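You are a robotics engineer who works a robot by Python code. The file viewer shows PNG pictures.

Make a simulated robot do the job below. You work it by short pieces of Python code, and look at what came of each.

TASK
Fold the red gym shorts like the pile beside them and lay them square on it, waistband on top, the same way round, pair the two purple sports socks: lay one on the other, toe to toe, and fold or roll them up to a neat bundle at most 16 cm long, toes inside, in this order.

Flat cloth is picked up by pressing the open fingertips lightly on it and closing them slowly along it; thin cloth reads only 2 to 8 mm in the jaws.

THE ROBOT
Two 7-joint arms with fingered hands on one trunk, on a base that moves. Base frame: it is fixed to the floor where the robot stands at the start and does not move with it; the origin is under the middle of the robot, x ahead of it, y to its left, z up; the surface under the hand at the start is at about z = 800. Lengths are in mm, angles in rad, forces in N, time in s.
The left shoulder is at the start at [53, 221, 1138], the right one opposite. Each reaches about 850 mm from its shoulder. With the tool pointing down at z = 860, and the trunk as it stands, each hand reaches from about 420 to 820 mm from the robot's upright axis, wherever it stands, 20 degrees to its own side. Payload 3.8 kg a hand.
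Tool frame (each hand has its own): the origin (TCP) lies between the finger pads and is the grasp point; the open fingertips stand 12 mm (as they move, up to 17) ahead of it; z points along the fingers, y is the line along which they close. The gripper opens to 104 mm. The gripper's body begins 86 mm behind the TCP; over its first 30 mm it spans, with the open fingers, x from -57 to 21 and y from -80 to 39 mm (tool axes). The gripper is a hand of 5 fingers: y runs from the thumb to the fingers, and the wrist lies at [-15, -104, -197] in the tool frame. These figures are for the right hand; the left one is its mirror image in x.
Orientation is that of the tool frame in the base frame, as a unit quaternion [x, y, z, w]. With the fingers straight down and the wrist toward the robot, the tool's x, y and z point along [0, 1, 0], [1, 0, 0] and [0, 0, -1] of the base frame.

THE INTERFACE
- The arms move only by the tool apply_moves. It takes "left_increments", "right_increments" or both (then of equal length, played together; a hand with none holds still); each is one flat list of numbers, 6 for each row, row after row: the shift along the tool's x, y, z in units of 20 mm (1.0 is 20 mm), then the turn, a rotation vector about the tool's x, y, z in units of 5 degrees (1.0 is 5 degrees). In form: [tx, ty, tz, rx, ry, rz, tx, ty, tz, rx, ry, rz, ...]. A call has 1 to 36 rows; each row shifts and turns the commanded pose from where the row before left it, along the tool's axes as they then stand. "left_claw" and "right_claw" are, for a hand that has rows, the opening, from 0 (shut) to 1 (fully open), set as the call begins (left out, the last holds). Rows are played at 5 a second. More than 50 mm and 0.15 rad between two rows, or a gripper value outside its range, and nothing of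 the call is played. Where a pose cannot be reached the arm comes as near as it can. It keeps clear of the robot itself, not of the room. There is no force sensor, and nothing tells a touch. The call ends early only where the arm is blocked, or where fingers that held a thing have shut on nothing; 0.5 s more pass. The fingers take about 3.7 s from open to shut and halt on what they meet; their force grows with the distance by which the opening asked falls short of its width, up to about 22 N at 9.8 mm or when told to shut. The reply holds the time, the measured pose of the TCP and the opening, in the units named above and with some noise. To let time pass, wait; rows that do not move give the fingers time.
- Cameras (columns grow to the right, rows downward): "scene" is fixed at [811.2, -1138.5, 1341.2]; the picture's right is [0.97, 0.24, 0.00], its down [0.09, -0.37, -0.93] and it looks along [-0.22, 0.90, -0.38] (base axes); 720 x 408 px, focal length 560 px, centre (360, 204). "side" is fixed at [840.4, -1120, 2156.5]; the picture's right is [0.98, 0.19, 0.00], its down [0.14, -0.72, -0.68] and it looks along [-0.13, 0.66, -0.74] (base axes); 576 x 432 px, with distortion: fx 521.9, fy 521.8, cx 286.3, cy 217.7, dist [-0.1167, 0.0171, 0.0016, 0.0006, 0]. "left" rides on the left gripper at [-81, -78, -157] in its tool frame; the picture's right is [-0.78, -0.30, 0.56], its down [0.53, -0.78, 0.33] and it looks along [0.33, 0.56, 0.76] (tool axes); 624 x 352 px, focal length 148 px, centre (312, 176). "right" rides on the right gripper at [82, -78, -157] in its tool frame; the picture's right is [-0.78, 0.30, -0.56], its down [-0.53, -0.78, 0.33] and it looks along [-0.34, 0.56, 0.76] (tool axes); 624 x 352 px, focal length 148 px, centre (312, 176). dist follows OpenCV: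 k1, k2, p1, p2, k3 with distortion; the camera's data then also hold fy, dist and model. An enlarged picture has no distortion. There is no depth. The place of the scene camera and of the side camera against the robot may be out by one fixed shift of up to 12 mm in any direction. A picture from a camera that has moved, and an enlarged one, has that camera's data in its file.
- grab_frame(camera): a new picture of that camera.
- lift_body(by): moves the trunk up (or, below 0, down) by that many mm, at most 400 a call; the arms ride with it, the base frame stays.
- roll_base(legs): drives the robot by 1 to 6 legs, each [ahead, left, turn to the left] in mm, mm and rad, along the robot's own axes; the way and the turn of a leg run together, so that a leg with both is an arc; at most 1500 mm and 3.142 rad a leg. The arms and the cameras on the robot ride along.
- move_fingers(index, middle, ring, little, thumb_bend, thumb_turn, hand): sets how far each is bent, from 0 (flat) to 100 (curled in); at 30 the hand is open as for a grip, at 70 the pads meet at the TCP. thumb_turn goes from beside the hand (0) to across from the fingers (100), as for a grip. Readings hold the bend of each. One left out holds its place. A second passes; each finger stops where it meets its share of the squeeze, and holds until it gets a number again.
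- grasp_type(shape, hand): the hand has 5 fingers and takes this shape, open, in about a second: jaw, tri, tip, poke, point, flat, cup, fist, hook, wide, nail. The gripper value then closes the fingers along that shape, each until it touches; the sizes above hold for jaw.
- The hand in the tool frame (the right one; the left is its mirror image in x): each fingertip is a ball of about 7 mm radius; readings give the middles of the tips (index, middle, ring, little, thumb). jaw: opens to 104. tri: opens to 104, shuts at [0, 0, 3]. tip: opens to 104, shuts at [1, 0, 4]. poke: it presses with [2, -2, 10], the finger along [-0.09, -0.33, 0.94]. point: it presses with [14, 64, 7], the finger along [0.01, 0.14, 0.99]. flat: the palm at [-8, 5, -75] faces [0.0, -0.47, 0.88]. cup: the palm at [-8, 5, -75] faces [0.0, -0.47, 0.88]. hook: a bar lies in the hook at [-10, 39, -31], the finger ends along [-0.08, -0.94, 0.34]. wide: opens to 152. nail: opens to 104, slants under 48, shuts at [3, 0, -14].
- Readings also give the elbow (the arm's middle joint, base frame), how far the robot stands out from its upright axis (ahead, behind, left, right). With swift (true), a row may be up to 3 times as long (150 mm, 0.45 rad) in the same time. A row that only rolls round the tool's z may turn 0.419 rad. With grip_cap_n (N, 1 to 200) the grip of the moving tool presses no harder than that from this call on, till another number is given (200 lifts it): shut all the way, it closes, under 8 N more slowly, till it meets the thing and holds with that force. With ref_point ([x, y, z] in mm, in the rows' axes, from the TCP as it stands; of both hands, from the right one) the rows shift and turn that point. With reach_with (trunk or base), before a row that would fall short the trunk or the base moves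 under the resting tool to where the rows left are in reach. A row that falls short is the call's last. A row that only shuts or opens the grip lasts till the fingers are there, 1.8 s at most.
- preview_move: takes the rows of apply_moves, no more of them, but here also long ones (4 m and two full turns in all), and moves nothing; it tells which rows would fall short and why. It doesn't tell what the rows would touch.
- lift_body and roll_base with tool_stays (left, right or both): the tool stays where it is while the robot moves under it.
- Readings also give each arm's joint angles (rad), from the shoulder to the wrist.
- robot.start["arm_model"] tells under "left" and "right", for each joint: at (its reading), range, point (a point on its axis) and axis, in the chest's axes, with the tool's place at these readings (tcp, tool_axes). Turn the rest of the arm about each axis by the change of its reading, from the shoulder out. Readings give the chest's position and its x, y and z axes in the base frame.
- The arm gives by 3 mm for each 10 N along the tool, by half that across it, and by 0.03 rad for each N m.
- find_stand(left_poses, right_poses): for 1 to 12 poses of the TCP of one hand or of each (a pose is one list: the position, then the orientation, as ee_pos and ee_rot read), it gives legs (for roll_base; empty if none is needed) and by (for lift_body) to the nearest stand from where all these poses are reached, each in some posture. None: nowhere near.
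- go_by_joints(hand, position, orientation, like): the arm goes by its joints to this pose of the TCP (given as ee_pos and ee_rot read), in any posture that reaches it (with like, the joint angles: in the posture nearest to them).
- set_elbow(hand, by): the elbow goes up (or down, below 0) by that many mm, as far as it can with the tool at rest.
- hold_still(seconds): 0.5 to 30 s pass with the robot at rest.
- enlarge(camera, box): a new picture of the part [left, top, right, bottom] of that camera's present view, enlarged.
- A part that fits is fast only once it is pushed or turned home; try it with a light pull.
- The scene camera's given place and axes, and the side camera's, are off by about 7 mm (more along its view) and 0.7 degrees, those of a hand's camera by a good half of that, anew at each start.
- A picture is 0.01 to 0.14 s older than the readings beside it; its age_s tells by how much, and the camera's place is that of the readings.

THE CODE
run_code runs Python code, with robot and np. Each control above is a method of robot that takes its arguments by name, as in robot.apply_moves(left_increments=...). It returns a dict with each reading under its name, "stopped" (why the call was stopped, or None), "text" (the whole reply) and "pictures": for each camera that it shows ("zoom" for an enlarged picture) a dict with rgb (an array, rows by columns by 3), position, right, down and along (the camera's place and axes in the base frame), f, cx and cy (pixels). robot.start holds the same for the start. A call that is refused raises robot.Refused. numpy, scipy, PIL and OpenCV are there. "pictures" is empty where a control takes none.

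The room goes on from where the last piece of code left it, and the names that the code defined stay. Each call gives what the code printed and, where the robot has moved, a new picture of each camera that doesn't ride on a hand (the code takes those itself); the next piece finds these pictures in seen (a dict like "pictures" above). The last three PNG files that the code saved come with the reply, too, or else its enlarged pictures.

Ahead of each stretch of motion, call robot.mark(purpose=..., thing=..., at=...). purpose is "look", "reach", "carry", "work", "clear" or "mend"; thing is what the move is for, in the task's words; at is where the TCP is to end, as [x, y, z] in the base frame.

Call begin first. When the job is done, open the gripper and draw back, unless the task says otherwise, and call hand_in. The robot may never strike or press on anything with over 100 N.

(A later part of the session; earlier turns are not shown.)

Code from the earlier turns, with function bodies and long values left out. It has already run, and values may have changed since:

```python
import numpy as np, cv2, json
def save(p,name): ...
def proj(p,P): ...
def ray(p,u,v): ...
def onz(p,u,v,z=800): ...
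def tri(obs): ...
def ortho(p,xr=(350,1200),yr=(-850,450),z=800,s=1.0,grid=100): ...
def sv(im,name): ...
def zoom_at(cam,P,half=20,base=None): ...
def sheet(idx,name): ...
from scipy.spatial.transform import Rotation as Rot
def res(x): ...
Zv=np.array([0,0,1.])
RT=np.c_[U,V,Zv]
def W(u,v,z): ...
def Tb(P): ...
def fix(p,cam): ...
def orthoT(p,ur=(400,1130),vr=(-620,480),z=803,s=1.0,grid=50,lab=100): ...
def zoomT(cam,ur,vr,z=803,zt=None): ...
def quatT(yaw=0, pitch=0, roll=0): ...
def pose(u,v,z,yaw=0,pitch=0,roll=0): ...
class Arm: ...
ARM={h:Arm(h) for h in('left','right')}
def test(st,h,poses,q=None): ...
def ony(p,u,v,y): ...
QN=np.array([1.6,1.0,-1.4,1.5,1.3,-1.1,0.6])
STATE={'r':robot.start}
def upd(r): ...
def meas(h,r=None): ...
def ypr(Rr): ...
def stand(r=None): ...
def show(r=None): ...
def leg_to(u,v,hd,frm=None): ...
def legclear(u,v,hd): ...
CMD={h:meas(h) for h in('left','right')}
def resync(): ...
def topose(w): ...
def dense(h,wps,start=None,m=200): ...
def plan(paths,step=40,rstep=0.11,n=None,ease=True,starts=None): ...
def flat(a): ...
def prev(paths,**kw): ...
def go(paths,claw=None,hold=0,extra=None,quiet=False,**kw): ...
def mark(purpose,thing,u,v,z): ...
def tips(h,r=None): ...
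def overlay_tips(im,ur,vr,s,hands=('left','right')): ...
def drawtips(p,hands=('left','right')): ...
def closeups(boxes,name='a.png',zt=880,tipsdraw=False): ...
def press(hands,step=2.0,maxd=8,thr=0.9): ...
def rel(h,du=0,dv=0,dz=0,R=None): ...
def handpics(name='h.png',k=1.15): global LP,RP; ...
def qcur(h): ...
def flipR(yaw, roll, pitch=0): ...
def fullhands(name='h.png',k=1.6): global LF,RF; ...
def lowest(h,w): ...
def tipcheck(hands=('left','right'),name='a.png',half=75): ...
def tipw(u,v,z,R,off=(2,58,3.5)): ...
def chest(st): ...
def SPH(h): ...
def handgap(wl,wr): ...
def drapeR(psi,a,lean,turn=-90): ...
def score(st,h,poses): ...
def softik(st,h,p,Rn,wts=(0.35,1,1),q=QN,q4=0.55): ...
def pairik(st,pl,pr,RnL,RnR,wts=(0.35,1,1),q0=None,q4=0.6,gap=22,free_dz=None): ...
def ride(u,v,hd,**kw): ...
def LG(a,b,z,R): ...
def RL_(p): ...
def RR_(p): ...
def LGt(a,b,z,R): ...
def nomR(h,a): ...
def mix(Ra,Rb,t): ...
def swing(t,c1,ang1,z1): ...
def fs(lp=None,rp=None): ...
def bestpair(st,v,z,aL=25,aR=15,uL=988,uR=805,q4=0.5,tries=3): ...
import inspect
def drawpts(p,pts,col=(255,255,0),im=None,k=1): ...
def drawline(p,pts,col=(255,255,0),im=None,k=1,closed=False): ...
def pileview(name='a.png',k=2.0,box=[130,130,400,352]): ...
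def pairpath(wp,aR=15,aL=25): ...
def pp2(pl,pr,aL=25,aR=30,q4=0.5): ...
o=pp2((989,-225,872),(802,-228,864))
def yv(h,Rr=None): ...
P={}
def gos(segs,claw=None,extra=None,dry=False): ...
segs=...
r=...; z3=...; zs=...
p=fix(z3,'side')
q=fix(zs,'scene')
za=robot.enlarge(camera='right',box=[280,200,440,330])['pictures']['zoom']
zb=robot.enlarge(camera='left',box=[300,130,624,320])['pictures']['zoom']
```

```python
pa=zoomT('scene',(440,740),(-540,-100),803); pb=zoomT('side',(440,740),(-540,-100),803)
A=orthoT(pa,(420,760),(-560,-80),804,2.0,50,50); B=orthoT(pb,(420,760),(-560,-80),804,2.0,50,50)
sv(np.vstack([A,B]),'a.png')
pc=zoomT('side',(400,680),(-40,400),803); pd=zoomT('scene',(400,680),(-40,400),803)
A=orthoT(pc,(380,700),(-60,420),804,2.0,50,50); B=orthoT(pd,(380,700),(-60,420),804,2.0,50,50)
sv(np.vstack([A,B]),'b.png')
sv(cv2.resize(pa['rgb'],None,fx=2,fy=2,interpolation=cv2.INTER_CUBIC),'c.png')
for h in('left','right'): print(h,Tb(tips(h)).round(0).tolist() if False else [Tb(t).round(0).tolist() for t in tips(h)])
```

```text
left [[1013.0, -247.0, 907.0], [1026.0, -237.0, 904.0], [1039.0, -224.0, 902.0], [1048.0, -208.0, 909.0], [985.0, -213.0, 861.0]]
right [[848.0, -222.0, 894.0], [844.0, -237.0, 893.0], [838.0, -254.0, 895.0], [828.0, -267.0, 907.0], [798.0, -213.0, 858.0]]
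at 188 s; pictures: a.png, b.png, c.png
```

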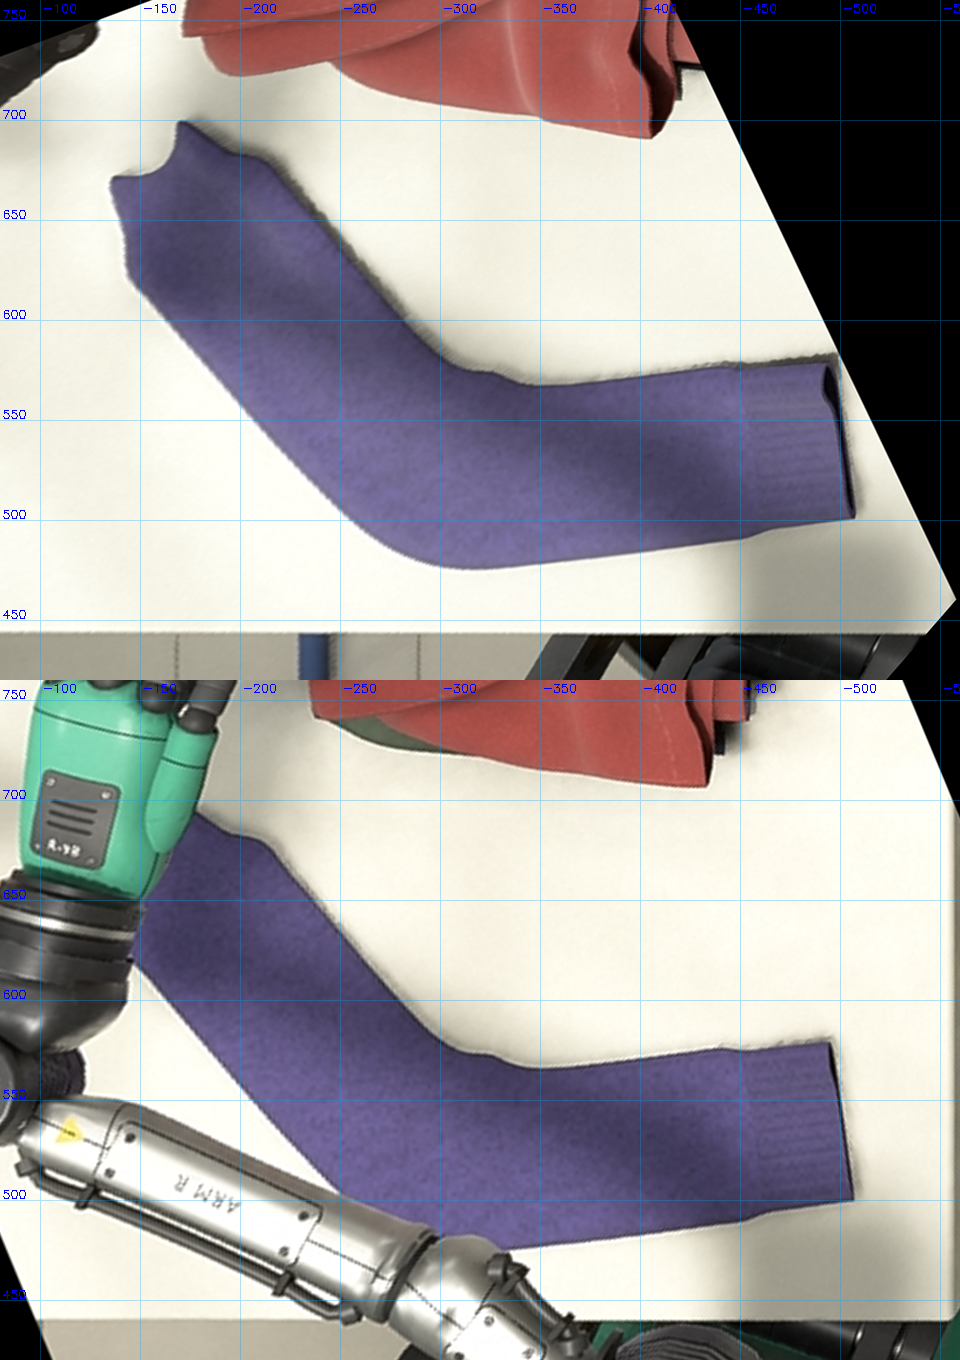

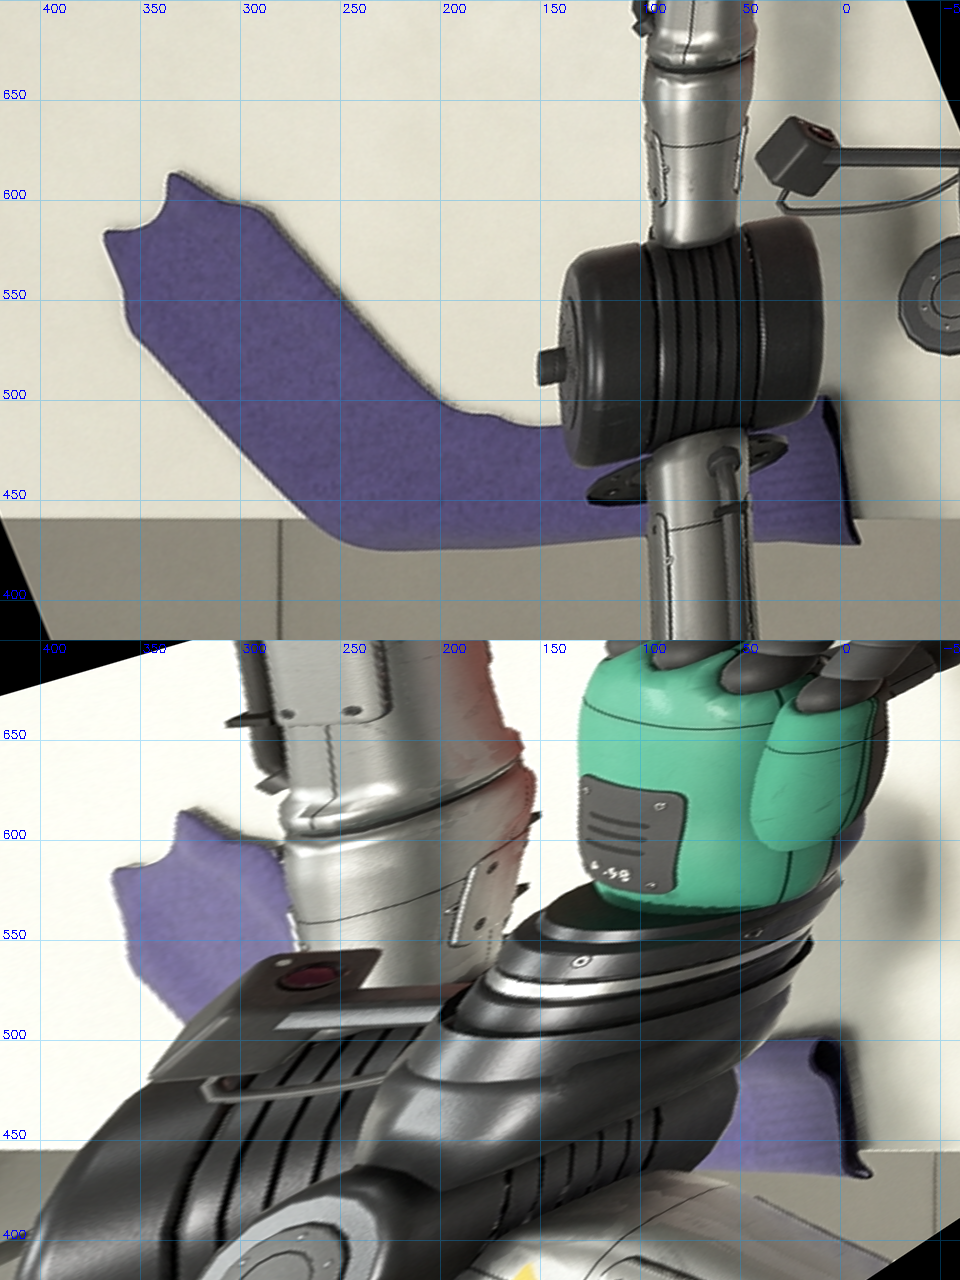

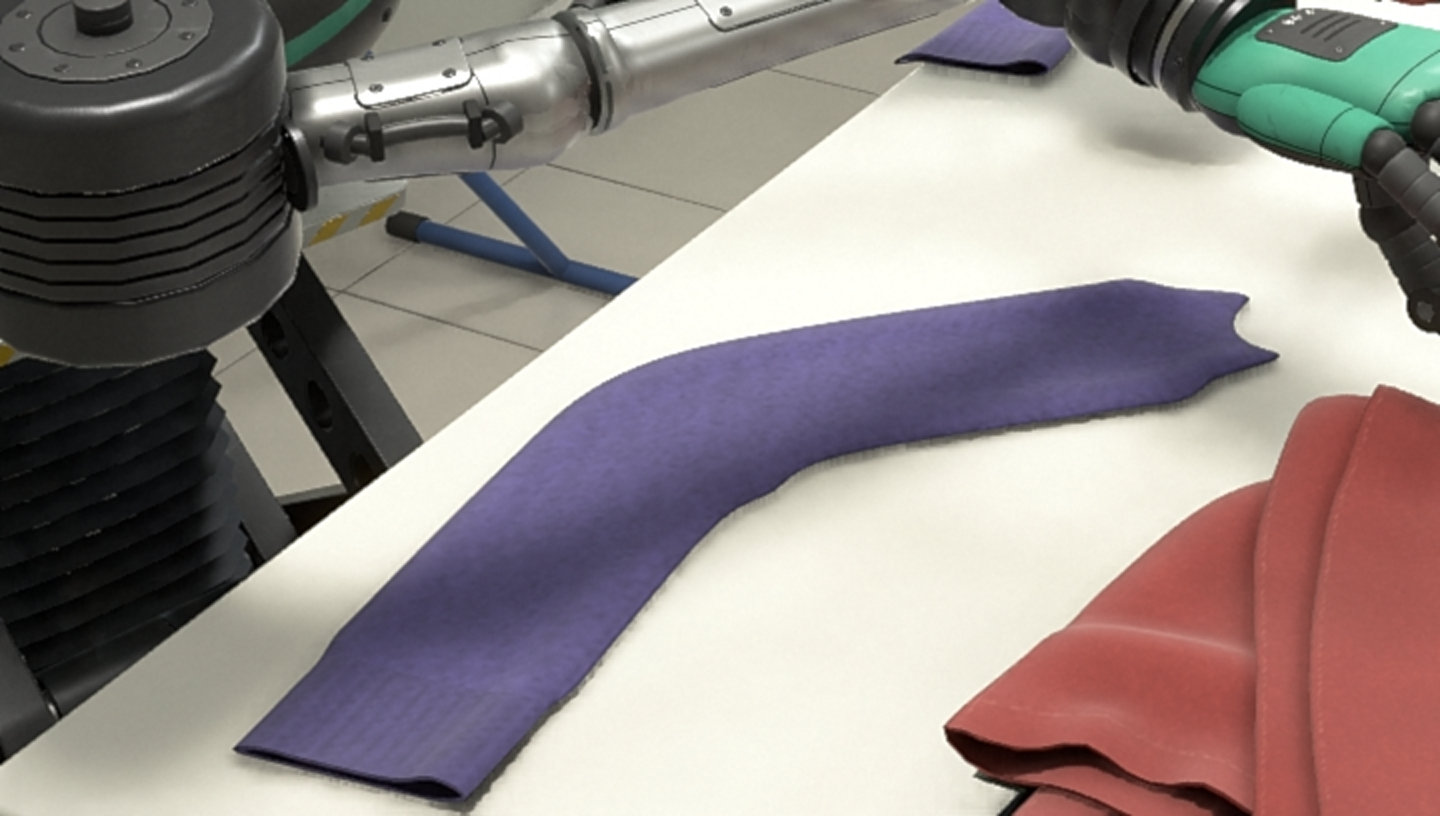

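```python
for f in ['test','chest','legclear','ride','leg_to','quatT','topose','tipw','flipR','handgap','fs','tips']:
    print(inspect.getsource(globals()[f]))
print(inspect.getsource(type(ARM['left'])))
print(QN, ARM['left'].rng.round(2).tolist(), ARM['right'].rng.round(2).tolist())
r=robot.hold_still(seconds=0.5) if False else None
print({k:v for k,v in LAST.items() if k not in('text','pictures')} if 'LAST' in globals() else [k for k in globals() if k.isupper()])
```

```text
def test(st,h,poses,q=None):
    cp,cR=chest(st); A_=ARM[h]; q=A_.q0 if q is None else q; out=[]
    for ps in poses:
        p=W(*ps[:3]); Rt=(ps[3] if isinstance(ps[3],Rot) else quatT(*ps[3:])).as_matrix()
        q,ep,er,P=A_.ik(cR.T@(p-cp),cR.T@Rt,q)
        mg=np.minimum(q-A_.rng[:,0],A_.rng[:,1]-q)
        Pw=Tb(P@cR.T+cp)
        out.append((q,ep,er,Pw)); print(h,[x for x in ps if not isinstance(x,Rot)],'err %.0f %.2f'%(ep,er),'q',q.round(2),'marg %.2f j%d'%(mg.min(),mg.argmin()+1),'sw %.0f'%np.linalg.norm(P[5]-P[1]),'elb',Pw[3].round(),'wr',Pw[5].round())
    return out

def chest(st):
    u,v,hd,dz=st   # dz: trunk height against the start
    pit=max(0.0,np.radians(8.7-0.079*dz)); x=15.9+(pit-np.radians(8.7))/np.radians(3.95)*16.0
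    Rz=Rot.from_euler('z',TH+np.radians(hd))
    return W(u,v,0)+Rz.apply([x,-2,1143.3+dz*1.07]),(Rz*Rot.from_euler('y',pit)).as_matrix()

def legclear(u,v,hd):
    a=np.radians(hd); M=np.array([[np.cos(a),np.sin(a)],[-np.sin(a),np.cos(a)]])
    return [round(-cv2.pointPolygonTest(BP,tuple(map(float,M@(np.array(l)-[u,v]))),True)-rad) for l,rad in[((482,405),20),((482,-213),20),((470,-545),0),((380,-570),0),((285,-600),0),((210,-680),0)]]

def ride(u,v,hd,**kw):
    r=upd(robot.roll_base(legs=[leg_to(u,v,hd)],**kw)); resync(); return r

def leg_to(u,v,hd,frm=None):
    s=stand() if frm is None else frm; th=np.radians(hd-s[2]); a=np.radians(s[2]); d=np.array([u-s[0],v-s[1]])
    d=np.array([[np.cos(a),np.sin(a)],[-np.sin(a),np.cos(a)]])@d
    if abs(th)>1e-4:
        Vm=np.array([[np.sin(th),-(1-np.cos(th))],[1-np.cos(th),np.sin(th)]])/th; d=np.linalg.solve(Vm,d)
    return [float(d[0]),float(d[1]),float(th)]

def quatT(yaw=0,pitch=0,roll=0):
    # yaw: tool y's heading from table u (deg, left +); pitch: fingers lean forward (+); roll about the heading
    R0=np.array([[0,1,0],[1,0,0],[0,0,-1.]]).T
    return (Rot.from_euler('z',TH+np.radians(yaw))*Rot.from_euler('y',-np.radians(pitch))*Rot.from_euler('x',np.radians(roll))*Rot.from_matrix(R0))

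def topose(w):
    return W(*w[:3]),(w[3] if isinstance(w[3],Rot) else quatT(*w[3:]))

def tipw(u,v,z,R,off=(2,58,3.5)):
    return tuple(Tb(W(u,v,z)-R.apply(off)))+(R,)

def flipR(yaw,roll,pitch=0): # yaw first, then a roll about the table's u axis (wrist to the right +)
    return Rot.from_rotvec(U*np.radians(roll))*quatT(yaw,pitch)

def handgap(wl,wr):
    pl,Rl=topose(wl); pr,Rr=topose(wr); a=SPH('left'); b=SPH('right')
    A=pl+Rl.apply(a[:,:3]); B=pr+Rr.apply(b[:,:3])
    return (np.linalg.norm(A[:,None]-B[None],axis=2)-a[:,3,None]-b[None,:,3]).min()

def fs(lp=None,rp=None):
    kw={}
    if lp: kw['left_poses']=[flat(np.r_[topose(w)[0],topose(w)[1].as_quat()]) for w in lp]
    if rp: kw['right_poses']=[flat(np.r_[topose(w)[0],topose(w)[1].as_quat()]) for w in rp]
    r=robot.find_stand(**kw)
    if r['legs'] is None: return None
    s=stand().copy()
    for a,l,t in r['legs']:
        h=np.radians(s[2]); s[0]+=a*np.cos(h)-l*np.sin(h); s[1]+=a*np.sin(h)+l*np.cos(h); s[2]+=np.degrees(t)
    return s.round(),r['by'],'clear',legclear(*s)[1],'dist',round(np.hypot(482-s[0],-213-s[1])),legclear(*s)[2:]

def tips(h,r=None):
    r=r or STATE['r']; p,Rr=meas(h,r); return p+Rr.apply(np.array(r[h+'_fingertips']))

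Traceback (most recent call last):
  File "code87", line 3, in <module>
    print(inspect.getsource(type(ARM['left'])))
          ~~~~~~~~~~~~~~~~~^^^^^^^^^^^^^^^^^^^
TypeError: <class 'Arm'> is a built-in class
at 188 s; pictures: none, as the robot has not moved
```

```python
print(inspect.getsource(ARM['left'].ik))
print(QN, ARM['left'].rng.round(2).tolist(), ARM['right'].rng.round(2).tolist())
print({k:v for k,v in STATE['r'].items() if k not in('text','pictures')})
for stt in [(20,120,-20,-110),(20,0,-10,-110),(60,60,-15,-110)]:
    print('--- pick',stt,legclear(*stt[:3]))
    test(stt,'right',[(468,45,812,5,5),(468,45,950,5,5)],QN); test(stt,'left',[(548,300,818,-46,5),(548,300,950,-46,5)],QN)
for stt in [(60,-200,-20,-110),(40,-120,-25,-110),(90,-100,-40,-110),(20,0,-10,-110)]:
    print('--- place',stt,legclear(*stt[:3]))
    test(stt,'right',[(545,-455,950,7,5),(545,-455,818,7,5)],QN); test(stt,'left',[(634,-203,950,-46,5),(634,-203,822,-46,5)],QN)
    test(stt,'left',[(670,-166,820,-136,5),(590,-250,830,-136,5),(620,-215,820,-136,5),(528,-308,960,-110,5),(535,-450,840,-83,5),(530,-315,825,-100,5)],QN)
```

```text
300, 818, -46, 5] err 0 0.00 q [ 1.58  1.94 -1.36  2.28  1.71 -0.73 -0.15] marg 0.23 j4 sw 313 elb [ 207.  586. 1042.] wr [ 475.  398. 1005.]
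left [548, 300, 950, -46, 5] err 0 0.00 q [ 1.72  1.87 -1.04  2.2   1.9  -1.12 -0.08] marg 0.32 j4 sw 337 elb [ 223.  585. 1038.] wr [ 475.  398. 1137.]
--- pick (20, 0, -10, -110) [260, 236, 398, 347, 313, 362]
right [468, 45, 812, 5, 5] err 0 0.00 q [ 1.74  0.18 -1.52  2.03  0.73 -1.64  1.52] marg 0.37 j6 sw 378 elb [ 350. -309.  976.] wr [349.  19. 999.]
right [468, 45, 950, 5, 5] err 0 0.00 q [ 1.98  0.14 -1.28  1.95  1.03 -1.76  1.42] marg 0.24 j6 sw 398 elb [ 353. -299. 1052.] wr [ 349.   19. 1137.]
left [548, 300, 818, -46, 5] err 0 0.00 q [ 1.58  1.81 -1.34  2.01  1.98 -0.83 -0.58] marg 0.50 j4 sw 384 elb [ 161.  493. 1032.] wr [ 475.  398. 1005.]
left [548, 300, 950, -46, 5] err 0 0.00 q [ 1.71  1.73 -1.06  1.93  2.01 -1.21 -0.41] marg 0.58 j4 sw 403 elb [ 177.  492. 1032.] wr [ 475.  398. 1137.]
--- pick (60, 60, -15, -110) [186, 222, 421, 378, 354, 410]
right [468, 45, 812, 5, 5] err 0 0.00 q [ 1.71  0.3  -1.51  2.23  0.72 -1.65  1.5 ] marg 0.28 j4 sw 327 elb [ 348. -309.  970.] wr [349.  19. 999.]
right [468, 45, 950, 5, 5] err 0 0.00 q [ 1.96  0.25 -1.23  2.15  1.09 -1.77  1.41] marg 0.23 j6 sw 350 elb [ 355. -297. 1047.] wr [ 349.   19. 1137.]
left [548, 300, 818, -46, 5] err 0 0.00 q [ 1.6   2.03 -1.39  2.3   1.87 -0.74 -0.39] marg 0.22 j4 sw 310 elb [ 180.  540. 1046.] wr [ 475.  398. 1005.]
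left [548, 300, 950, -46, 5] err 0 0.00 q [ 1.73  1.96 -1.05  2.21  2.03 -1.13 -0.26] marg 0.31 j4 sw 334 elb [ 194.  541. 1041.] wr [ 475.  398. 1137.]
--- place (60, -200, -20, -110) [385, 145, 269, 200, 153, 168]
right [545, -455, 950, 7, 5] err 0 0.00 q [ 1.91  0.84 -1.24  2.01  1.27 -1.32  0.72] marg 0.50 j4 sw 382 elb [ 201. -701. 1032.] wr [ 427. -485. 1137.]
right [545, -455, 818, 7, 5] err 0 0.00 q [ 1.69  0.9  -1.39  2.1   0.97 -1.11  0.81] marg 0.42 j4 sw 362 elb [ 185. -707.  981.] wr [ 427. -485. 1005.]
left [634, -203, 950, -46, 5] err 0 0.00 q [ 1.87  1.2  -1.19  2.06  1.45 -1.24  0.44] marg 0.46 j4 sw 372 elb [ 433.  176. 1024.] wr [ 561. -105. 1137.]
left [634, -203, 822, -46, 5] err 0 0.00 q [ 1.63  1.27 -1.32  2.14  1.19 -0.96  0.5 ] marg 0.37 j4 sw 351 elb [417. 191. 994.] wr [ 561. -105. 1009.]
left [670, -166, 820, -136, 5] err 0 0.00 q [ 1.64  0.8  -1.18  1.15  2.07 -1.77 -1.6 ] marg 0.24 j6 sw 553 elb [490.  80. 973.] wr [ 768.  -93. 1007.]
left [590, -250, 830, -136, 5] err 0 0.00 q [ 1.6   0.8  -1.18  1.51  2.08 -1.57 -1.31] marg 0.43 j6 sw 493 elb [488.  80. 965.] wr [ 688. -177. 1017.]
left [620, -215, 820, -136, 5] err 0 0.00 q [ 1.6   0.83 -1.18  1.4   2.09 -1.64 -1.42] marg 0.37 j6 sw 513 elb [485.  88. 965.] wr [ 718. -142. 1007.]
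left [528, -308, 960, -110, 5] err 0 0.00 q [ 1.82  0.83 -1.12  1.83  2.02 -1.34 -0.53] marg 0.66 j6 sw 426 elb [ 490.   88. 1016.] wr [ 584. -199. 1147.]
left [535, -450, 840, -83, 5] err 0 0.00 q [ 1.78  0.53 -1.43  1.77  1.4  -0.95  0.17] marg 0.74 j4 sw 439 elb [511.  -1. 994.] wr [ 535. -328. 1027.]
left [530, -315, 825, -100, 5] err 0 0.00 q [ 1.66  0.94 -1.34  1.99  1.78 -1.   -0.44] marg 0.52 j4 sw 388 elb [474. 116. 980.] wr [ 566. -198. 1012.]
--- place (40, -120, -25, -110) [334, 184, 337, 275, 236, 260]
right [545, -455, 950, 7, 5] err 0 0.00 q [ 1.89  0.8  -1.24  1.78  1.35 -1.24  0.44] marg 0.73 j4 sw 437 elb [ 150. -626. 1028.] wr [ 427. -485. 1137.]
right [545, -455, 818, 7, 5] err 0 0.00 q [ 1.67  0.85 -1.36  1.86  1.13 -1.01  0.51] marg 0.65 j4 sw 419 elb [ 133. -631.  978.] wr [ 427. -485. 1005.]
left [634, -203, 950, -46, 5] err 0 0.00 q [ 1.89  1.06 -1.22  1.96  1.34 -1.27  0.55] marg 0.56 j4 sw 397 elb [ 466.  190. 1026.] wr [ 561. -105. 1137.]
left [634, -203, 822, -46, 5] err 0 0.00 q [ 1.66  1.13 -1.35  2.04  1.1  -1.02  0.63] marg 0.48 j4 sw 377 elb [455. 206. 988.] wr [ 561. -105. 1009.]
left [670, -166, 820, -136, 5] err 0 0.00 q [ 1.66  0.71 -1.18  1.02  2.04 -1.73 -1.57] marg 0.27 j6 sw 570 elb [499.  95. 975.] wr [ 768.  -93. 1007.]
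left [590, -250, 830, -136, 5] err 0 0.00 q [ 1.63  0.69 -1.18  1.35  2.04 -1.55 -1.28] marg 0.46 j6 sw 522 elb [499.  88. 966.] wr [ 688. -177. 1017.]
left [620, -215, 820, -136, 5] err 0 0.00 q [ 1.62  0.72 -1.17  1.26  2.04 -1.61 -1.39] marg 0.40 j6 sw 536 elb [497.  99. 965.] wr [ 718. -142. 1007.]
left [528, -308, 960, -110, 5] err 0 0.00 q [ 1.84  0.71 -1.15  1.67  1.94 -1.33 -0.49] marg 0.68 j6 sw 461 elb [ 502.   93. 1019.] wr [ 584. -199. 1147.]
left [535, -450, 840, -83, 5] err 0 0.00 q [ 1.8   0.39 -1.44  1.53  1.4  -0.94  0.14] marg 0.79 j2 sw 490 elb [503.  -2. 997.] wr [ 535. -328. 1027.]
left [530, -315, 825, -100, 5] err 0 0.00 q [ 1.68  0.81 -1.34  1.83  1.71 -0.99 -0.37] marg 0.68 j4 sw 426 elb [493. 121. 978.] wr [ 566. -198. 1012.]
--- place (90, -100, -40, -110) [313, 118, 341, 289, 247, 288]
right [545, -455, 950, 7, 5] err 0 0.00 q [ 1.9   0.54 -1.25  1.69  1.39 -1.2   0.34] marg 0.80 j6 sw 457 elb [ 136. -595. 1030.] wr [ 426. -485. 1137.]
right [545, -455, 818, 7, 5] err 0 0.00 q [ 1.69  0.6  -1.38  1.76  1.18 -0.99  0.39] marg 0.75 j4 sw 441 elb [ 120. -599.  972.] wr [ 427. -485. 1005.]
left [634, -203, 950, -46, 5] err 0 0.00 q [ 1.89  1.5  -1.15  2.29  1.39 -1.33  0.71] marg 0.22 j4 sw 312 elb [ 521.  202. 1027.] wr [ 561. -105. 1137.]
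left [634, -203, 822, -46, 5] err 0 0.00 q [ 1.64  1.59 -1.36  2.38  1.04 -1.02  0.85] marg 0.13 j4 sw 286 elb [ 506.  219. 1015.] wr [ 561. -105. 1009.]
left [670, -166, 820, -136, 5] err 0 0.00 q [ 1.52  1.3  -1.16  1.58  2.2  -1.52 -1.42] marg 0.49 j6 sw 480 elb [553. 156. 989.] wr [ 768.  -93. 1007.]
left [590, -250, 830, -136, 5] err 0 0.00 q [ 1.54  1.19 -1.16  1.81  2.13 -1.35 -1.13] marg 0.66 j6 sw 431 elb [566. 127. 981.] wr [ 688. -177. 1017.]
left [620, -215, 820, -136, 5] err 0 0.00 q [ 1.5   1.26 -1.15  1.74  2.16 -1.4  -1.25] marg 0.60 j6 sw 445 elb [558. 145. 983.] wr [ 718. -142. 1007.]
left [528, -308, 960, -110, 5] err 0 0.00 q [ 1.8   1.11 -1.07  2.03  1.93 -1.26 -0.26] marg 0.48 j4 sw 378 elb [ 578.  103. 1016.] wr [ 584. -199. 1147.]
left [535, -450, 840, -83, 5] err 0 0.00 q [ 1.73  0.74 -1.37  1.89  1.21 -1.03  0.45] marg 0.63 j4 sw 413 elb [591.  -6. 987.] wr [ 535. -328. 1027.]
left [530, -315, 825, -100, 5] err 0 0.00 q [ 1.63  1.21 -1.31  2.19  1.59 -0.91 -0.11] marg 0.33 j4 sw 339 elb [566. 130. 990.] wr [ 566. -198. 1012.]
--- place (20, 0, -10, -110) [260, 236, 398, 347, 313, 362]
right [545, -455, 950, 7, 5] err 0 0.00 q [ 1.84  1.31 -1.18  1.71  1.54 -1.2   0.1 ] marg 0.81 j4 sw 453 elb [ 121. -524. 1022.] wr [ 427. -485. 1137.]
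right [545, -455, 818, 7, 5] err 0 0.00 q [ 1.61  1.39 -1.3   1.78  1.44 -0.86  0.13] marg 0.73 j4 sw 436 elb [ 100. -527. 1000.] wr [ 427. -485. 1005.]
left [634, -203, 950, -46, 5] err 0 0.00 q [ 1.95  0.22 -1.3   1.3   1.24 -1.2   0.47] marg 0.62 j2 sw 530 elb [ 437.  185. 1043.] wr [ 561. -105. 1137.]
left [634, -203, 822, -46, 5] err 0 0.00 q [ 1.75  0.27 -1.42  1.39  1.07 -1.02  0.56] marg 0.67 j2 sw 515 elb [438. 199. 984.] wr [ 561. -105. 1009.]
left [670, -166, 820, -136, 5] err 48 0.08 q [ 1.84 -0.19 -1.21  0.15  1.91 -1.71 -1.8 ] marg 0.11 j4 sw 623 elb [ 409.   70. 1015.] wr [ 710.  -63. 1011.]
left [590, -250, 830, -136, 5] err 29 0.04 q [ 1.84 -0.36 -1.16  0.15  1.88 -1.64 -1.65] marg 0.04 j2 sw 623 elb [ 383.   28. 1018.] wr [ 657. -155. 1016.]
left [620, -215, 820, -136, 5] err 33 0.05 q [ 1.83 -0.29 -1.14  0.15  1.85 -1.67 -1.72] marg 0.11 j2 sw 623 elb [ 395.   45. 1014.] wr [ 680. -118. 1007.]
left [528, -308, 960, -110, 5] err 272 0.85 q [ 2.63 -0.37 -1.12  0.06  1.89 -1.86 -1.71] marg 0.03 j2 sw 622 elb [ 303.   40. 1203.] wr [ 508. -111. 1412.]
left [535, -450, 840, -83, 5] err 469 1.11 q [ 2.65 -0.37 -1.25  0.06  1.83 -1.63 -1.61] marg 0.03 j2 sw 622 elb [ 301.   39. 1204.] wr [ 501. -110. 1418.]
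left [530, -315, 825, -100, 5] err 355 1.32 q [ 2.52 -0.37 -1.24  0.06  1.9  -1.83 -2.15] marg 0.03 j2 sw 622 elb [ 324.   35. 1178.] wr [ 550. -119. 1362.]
at 188 s; pictures: none, as the robot has not moved
```

```python
def marg(st,h,poses,q=None):
    cp,cR=chest(st); A_=ARM[h]; q=QN if q is None else q; m=9; sw=[]
    for ps in poses:
        p=W(*ps[:3]); Rt=(ps[3] if isinstance(ps[3],Rot) else quatT(*ps[3:])).as_matrix()
        q,ep,er,P_=A_.ik(cR.T@(p-cp),cR.T@Rt,q)
        mg=np.minimum(q-A_.rng[:,0],A_.rng[:,1]-q); mg[3]=min(mg[3],q[3]-0.45)
        m=min(m,mg.min() if ep<2 and er<0.02 else -ep/100-er)
    return m
res=[]
for u in (10,40,70):
  for v in (-20,-50,-80,-110):
    for hd in (-8,-14,-20,-26):
        s_=(u,v,hd,-110)
        a=marg(s_,'right',[(468,45,812,8,5),(468,45,940,8,5),(545,-455,940,8,5),(545,-455,818,8,5)])
        b=marg(s_,'left',[(548,300,818,-46,5),(548,300,940,-46,5),(634,-203,940,-46,5),(634,-203,822,-46,5)])
        c=marg(s_,'left',[(634,-203,860,-46,5),(650,-190,850,-90,5),(670,-166,820,-136,7),(620,-215,880,-136,15),(620,-215,820,-136,5),(528,-308,960,-110,5),(535,-450,840,-83,5)])
        res.append((round(min(a,b,c),2),s_,round(a,2),round(b,2),round(c,2)))
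res.sort(reverse=True)
for x in res[:10]: print(x,legclear(*x[1][:3]))
print({k:v for k,v in STATE['r'].items() if k not in('text','pictures')})
```

```text
(np.float64(0.26), (70, -20, -20, -110), np.float64(0.26), np.float64(0.27), np.float64(0.27)) [229, 197, 362, 323, 288, 330]
(np.float64(0.21), (70, -80, -14, -110), np.float64(0.21), np.float64(0.43), np.float64(0.28)) [272, 176, 312, 266, 224, 271]
(np.float64(0.2), (70, -50, -20, -110), np.float64(0.2), np.float64(0.26), np.float64(0.34)) [254, 187, 340, 300, 263, 301]
(np.float64(0.2), (40, -20, -26, -110), np.float64(0.2), np.float64(0.2), np.float64(0.28)) [256, 226, 395, 349, 320, 349]
(np.float64(0.18), (70, -50, -14, -110), np.float64(0.21), np.float64(0.43), np.float64(0.18)) [248, 183, 334, 287, 250, 301]
(np.float64(0.12), (70, -110, -8, -110), np.float64(0.17), np.float64(0.6), np.float64(0.12)) [294, 166, 285, 231, 191, 248]
(np.float64(0.11), (70, -110, -14, -110), np.float64(0.11), np.float64(0.43), np.float64(0.27)) [296, 169, 292, 245, 200, 242]
(np.float64(0.11), (40, -50, -20, -110), np.float64(0.21), np.float64(0.36), np.float64(0.11)) [272, 215, 363, 319, 282, 311]
(np.float64(0.11), (40, -80, -20, -110), np.float64(0.11), np.float64(0.36), np.float64(0.25)) [296, 205, 344, 295, 259, 283]
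(np.float64(0.1), (70, -80, -20, -110), np.float64(0.1), np.float64(0.26), np.float64(0.33)) [279, 177, 321, 277, 240, 272]
{'stopped': None, 'time_s': 188.1, 'left_ee_pos': [931.8, -429.3, 885.9], 'left_ee_rot': [0.885, 0.232, -0.008, 0.403], 'left_gripper_width': 47.8, 'left_shape': 'jaw', 'left_bend': [52.0, 52.0, 52.0, 52.0, 53.0, 100.0], 'left_fingertips': [[-6.4, 31.1, 3.2], [10.2, 30.9, 3.3], [28.4, 30.6, 0.5], [43.4, 32.7, -13.0], [0.2, -32.3, 3.0]], 'left_joint angles': [1.342, 0.674, -0.506, 0.84, 2.037, -0.815, -1.023], 'left_elbow': [558.0, -113.9, 908.0], 'right_ee_pos': [756.6, -385.2, 878.3], 'right_ee_rot': [0.814, 0.492, 0.169, 0.258], 'right_gripper_width': 47.5, 'right_shape': 'jaw', 'right_bend': [52.0, 52.0, 52.0, 52.0, 51.0, 100.0], 'right_fingertips': [[5.3, 31.3, 4.0], [-10.7, 30.8, 4.1], [-28.2, 31.4, 1.0], [-43.1, 33.8, -12.1], [-0.4, -31.0, 3.1]], 'right_joint angles': [1.78, -0.358, -1.562, 1.107, 0.188, -1.401, 1.545], 'right_elbow': [349.9, -553.0, 980.9], "left joints allow a turn about the tool's z of": [0.175, -0.349], "right joints allow a turn about the tool's z of": [0.0, -2.094], 'trunk travel left (down, up)': [-107.0, 349.0], 'robot x, y, heading': [85.9, -290.5, -0.534], 'stands out': [850.0, 330.0, 520.0, 360.0], 'chest position': [139.4, -321.3, 1021.8], 'chest axes': [[0.8156, -0.4865, -0.3133], [0.5122, 0.8589, -0.0001], [0.2691, -0.1604, 0.9497]]}
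at 188 s; pictures: none, as the robot has not moved
```

```python
thL=(0.2,-32.3,3.0); thR=(-0.4,-31.0,3.1)
RLc=CMD['left'][1]; RRc=CMD['right'][1]
RR2=Rot.from_rotvec(np.radians(-4)*Zv)*RRc
PL=[tipw(990,-238,878,RLc,thL),tipw(998,-276,872,RLc,thL),tipw(1000,-272,852,RLc,thL)]
PR=[tipw(794,-238,882,RRc,thR),tipw(779,-278,876,RR2,thR),tipw(777,-274,846,RR2,thR)]
S2={'left':[tipw(1001,-263,852,RLc,thL)],'right':[tipw(777,-265,846,RR2,thR)]}
S3={'left':[tipw(998,-255,885,RLc,thL)],'right':[tipw(782,-262,885,RR2,thR)]}
segs=[({'left':PL,'right':PR},dict(step=16,rstep=0.06)),(S2,dict(n=2,ease=False)),(S3,dict(n=3,ease=False))]
r=gos(segs,dry=True)
print(handgap(PL[-1],PR[-1]),lowest('left',PL[-1]),lowest('right',PR[-1]))
lp=[(548,300,818,-46,5),(634,-203,822,-46,5),(670,-166,820,-136,7),(535,-450,840,-83,5),(528,-308,960,-110,5)]
rp=[(468,45,812,8,5),(468,45,940,8,5),(545,-455,818,8,5)]
print(fs(lp,rp)); print(fs(lp[:1],rp[:2])); print(fs(lp[1:],rp[2:]))
```

```text
15 rows: every row is in reach
left fingertips at the last pose, as now bent (base frame): [[943.0, -496.0, 930.0], [958.0, -489.0, 928.0], [973.0, -480.0, 926.0], [985.0, -465.0, 934.0], [922.0, -457.0, 885.0]]
right fingertips at the last pose, as now bent (base frame): [[757.0, -441.0, 921.0], [749.0, -455.0, 920.0], [738.0, -469.0, 922.0], [725.0, -479.0, 934.0], [711.0, -419.0, 885.0]]
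74.94299447967535 {'cam': 916, 'little': 876, 'knuck': 921, 'body': 873, 'wrist': 889, 'ring': 870} {'cam': 921, 'little': 873, 'knuck': 923, 'body': 893, 'wrist': 919, 'ring': 864}
(array([145., -29., -19.]), 100.0, 'clear', 122, 'dist', 384, [304, 265, 244, 311])
(array([ 50., -76., -19.]), 0.0, 'clear', 197, 'dist', 453, [336, 290, 252, 281])
(array([  97., -171.,  -19.]), -100.0, 'clear', 122, 'dist', 387, [244, 188, 149, 176])
at 188 s; pictures: scene, side
```

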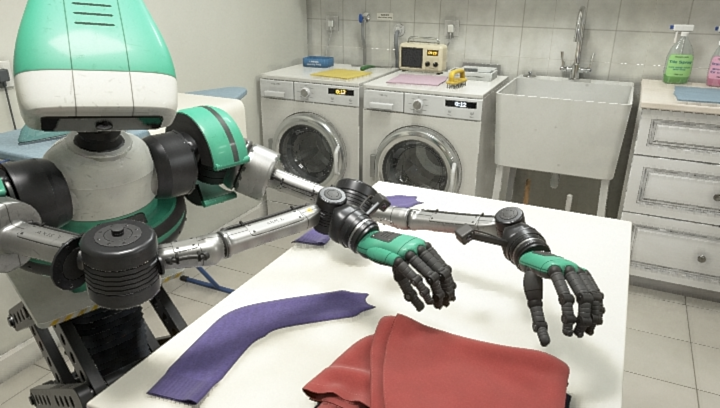

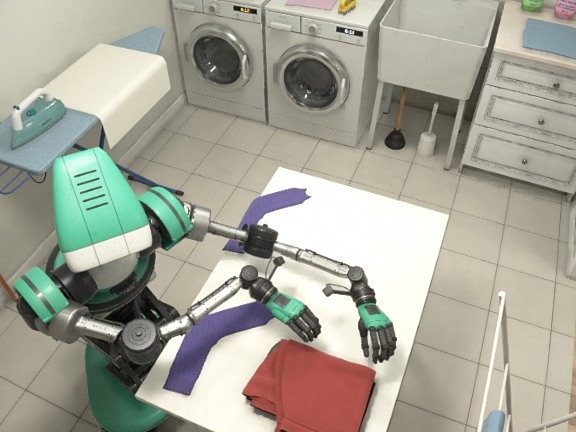

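```python
mark('work','red gym shorts',*PL[-1][:3])
r=gos(segs[:2])
mark('clear','red gym shorts',*S3['left'][0][:3])
S3={'left':[tipw(998,-250,880,RLc,thL),tipw(990,-205,915,RLc,thL)],'right':[tipw(782,-255,880,RR2,thR),tipw(800,-215,915,RRc,thR)]}
r=go(S3,step=25)
z3=fix(robot.enlarge(camera='side',box=[220,320,390,432])['pictures']['zoom'],'side'); sv(cv2.resize(z3['rgb'],None,fx=2,fy=2,interpolation=cv2.INTER_CUBIC),'b.png')
zs=fix(robot.enlarge(camera='scene',box=[280,290,600,408])['pictures']['zoom'],'scene'); sv(cv2.resize(zs['rgb'],None,fx=2,fy=2,interpolation=cv2.INTER_CUBIC),'a.png')
fullhands('h.png')
```

```text
left n 12 at [1016.  -278.3  877. ] err [-0.9 -1.8  0.1] rot err [-0.4  0.2  0. ] w 47.2 bend [52.0, 52.0, 52.0, 52.0, 51.0, 100.0] trunk 349.0
right n 12 at [ 798.6 -273.8  867.2] err [-0.3 -1.2  0.3] rot err [ 0. -0. -0.] w 46.3 bend [52.0, 52.0, 52.0, 52.0, 53.0, 100.0] trunk 349.0
left n 6 at [1005.4 -218.4  939.5] err [-0.4 -0.  -0.4] rot err [-0.3  0.1 -0. ] w 48.0 bend [52.0, 52.0, 52.0, 52.0, 52.0, 100.0] trunk 349.0
right n 6 at [ 823.5 -221.6  935.3] err [ 1.2 -0.5 -0.6] rot err [ 0.1 -0.1 -0.1] w 46.9 bend [52.0, 52.0, 52.0, 52.0, 52.0, 100.0] trunk 349.0
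at 193 s; pictures: scene, side, b.png, a.png, h.png
```

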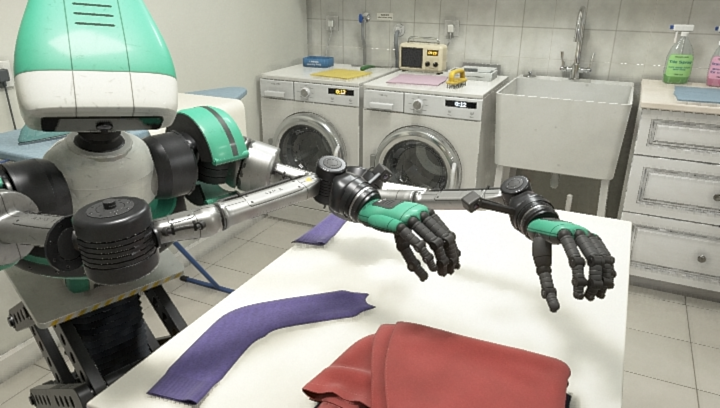

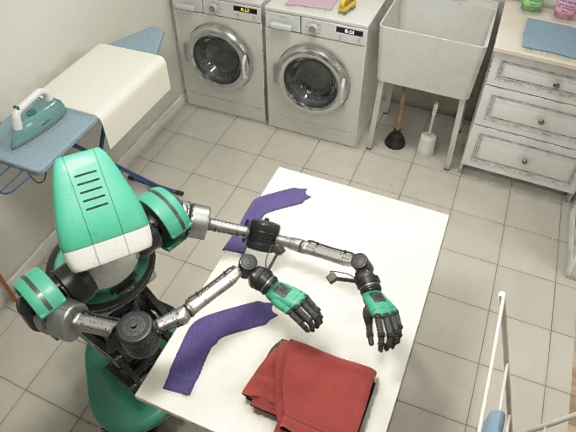

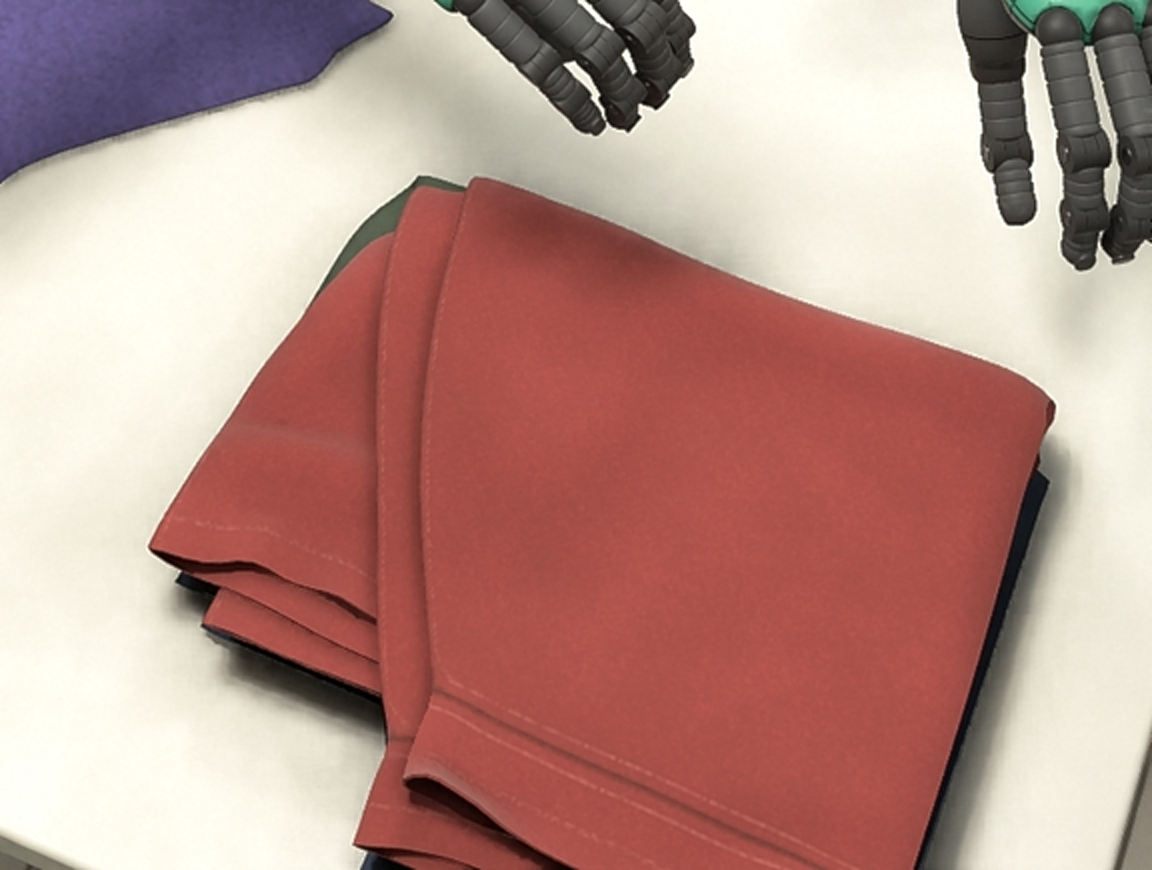

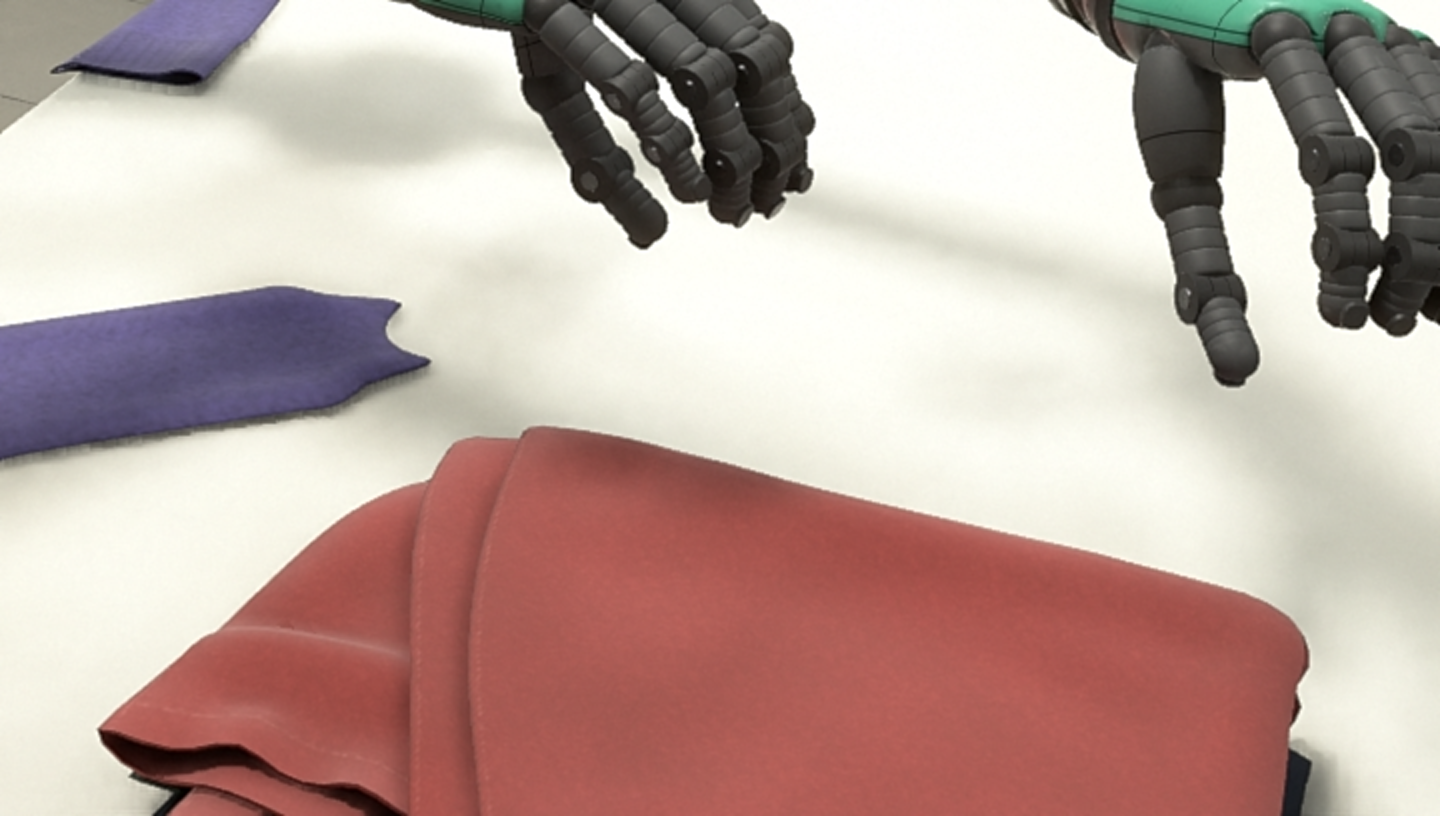

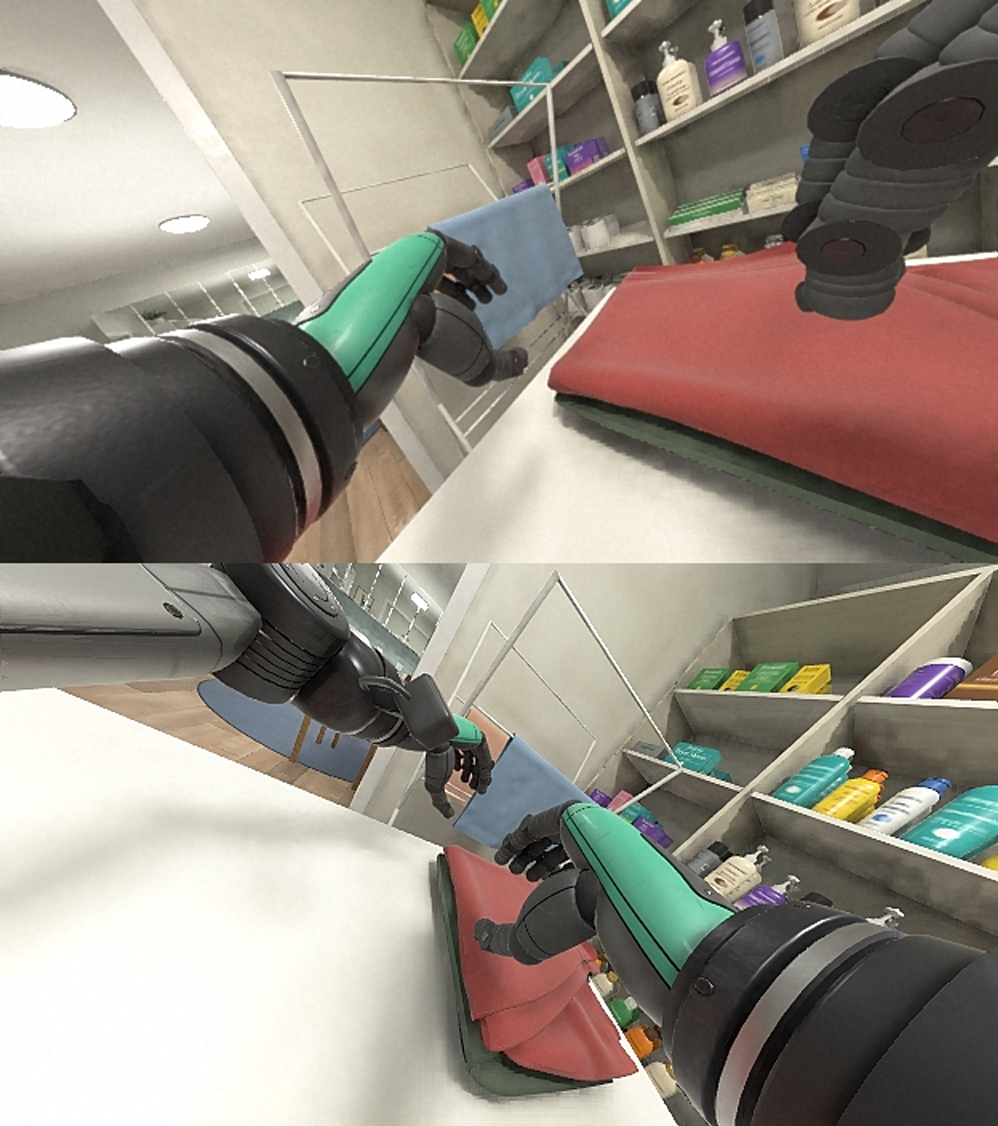

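```python
p=z3; q=zs
for nm,a,b in [('near corner top',(474,177),(530,427)),('far corner',(1055,408),(1308,655))]:
    X,e=tri([(p,a[0]/2,a[1]/2),(q,b[0]/2,b[1]/2)]); print(nm,Tb(X).round(1),np.round(e,1))
for nm,px,zz in [('wb top end',(403,778),852),('wb low end',(356,843),838),('wb seam',(437,697),846),('wb seam',(810,865),846),('wb end',(565,868),846),('far low',(917,868),844),('ridge',(760,284),842),('navy wb',(362,868),812)]:
    print(nm,Tb(onz(p,px[0]/2,px[1]/2,zz)).round(0))
print(leg_to(55,-45,-18))
for s_ in [(55,-45,-18,-110),(60,-60,-19,-110),(70,-40,-20,-110)]:
    a=marg(s_,'right',[(468,45,812,14,5),(468,45,940,14,8),(545,-455,940,14,8),(545,-455,818,14,5)])
    b=marg(s_,'left',[(548,300,818,-46,5),(548,300,940,-46,5),(634,-203,940,-46,5),(634,-203,822,-46,5)])
    c=marg(s_,'left',[(634,-203,860,-46,5),(650,-190,850,-90,5),(670,-166,820,-136,7),(620,-215,880,-136,15),(620,-215,820,-136,5),(528,-308,960,-110,5),(535,-450,840,-83,5)])
    print(s_,round(a,2),round(b,2),round(c,2))
```

```text
near corner top [ 771.5 -248.9  842.9] [0.3 0.3]
far corner [1027.7 -251.7  837. ] [0.2 0.2]
wb top end [ 845. -494.  852.]
wb low end [ 836. -518.  838.]
wb seam [ 844. -459.  846.]
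wb seam [ 994. -463.  846.]
wb end [ 912. -499.  846.]
far low [1031. -448.  844.]
ridge [ 900. -248.  842.]
navy wb [ 837. -517.  812.]
[-154.37714735722503, 182.02920495345742, 0.01040122440170116]
(55, -45, -18, -110) 0.31 0.37 0.18
(60, -60, -19, -110) 0.24 0.32 0.3
(70, -40, -20, -110) 0.29 0.26 0.34
at 193 s; pictures: none, as the robot has not moved
```

```python
mark('reach','purple sports socks',930,10,939)
r=ride(68,-40,-20); print(r['stopped']); show()
pc=zoomT('side',(380,700),(-60,420),803); pd=zoomT('scene',(380,700),(-60,420),803)
A=orthoT(pc,(380,700),(-60,420),804,2.0,50,50); B=orthoT(pd,(380,700),(-60,420),804,2.0,50,50)
sv(np.vstack([A,B]),'b.png')
```

```text
None
t 195.1 stand [ 69.4 -41.4 -20. ] trunk [-106.0, 350.0] chest [112.2, -84.0, 1021.3]
left [930.7  -9.9 939.5] ypr [-43.   45.2 -16.7] w 48.0 q [ 1.46  0.7  -0.56  0.82  2.01 -0.85 -0.93] elb [508. 225. 935.]
right [748.5  -9.  935.9] ypr [-17.5  36.4   1.8] w 46.9 q [ 1.92 -0.35 -1.53  1.11  0.31 -1.41  1.51] elb [ 378. -250. 1019.]
at 195 s; pictures: scene, side, b.png
```

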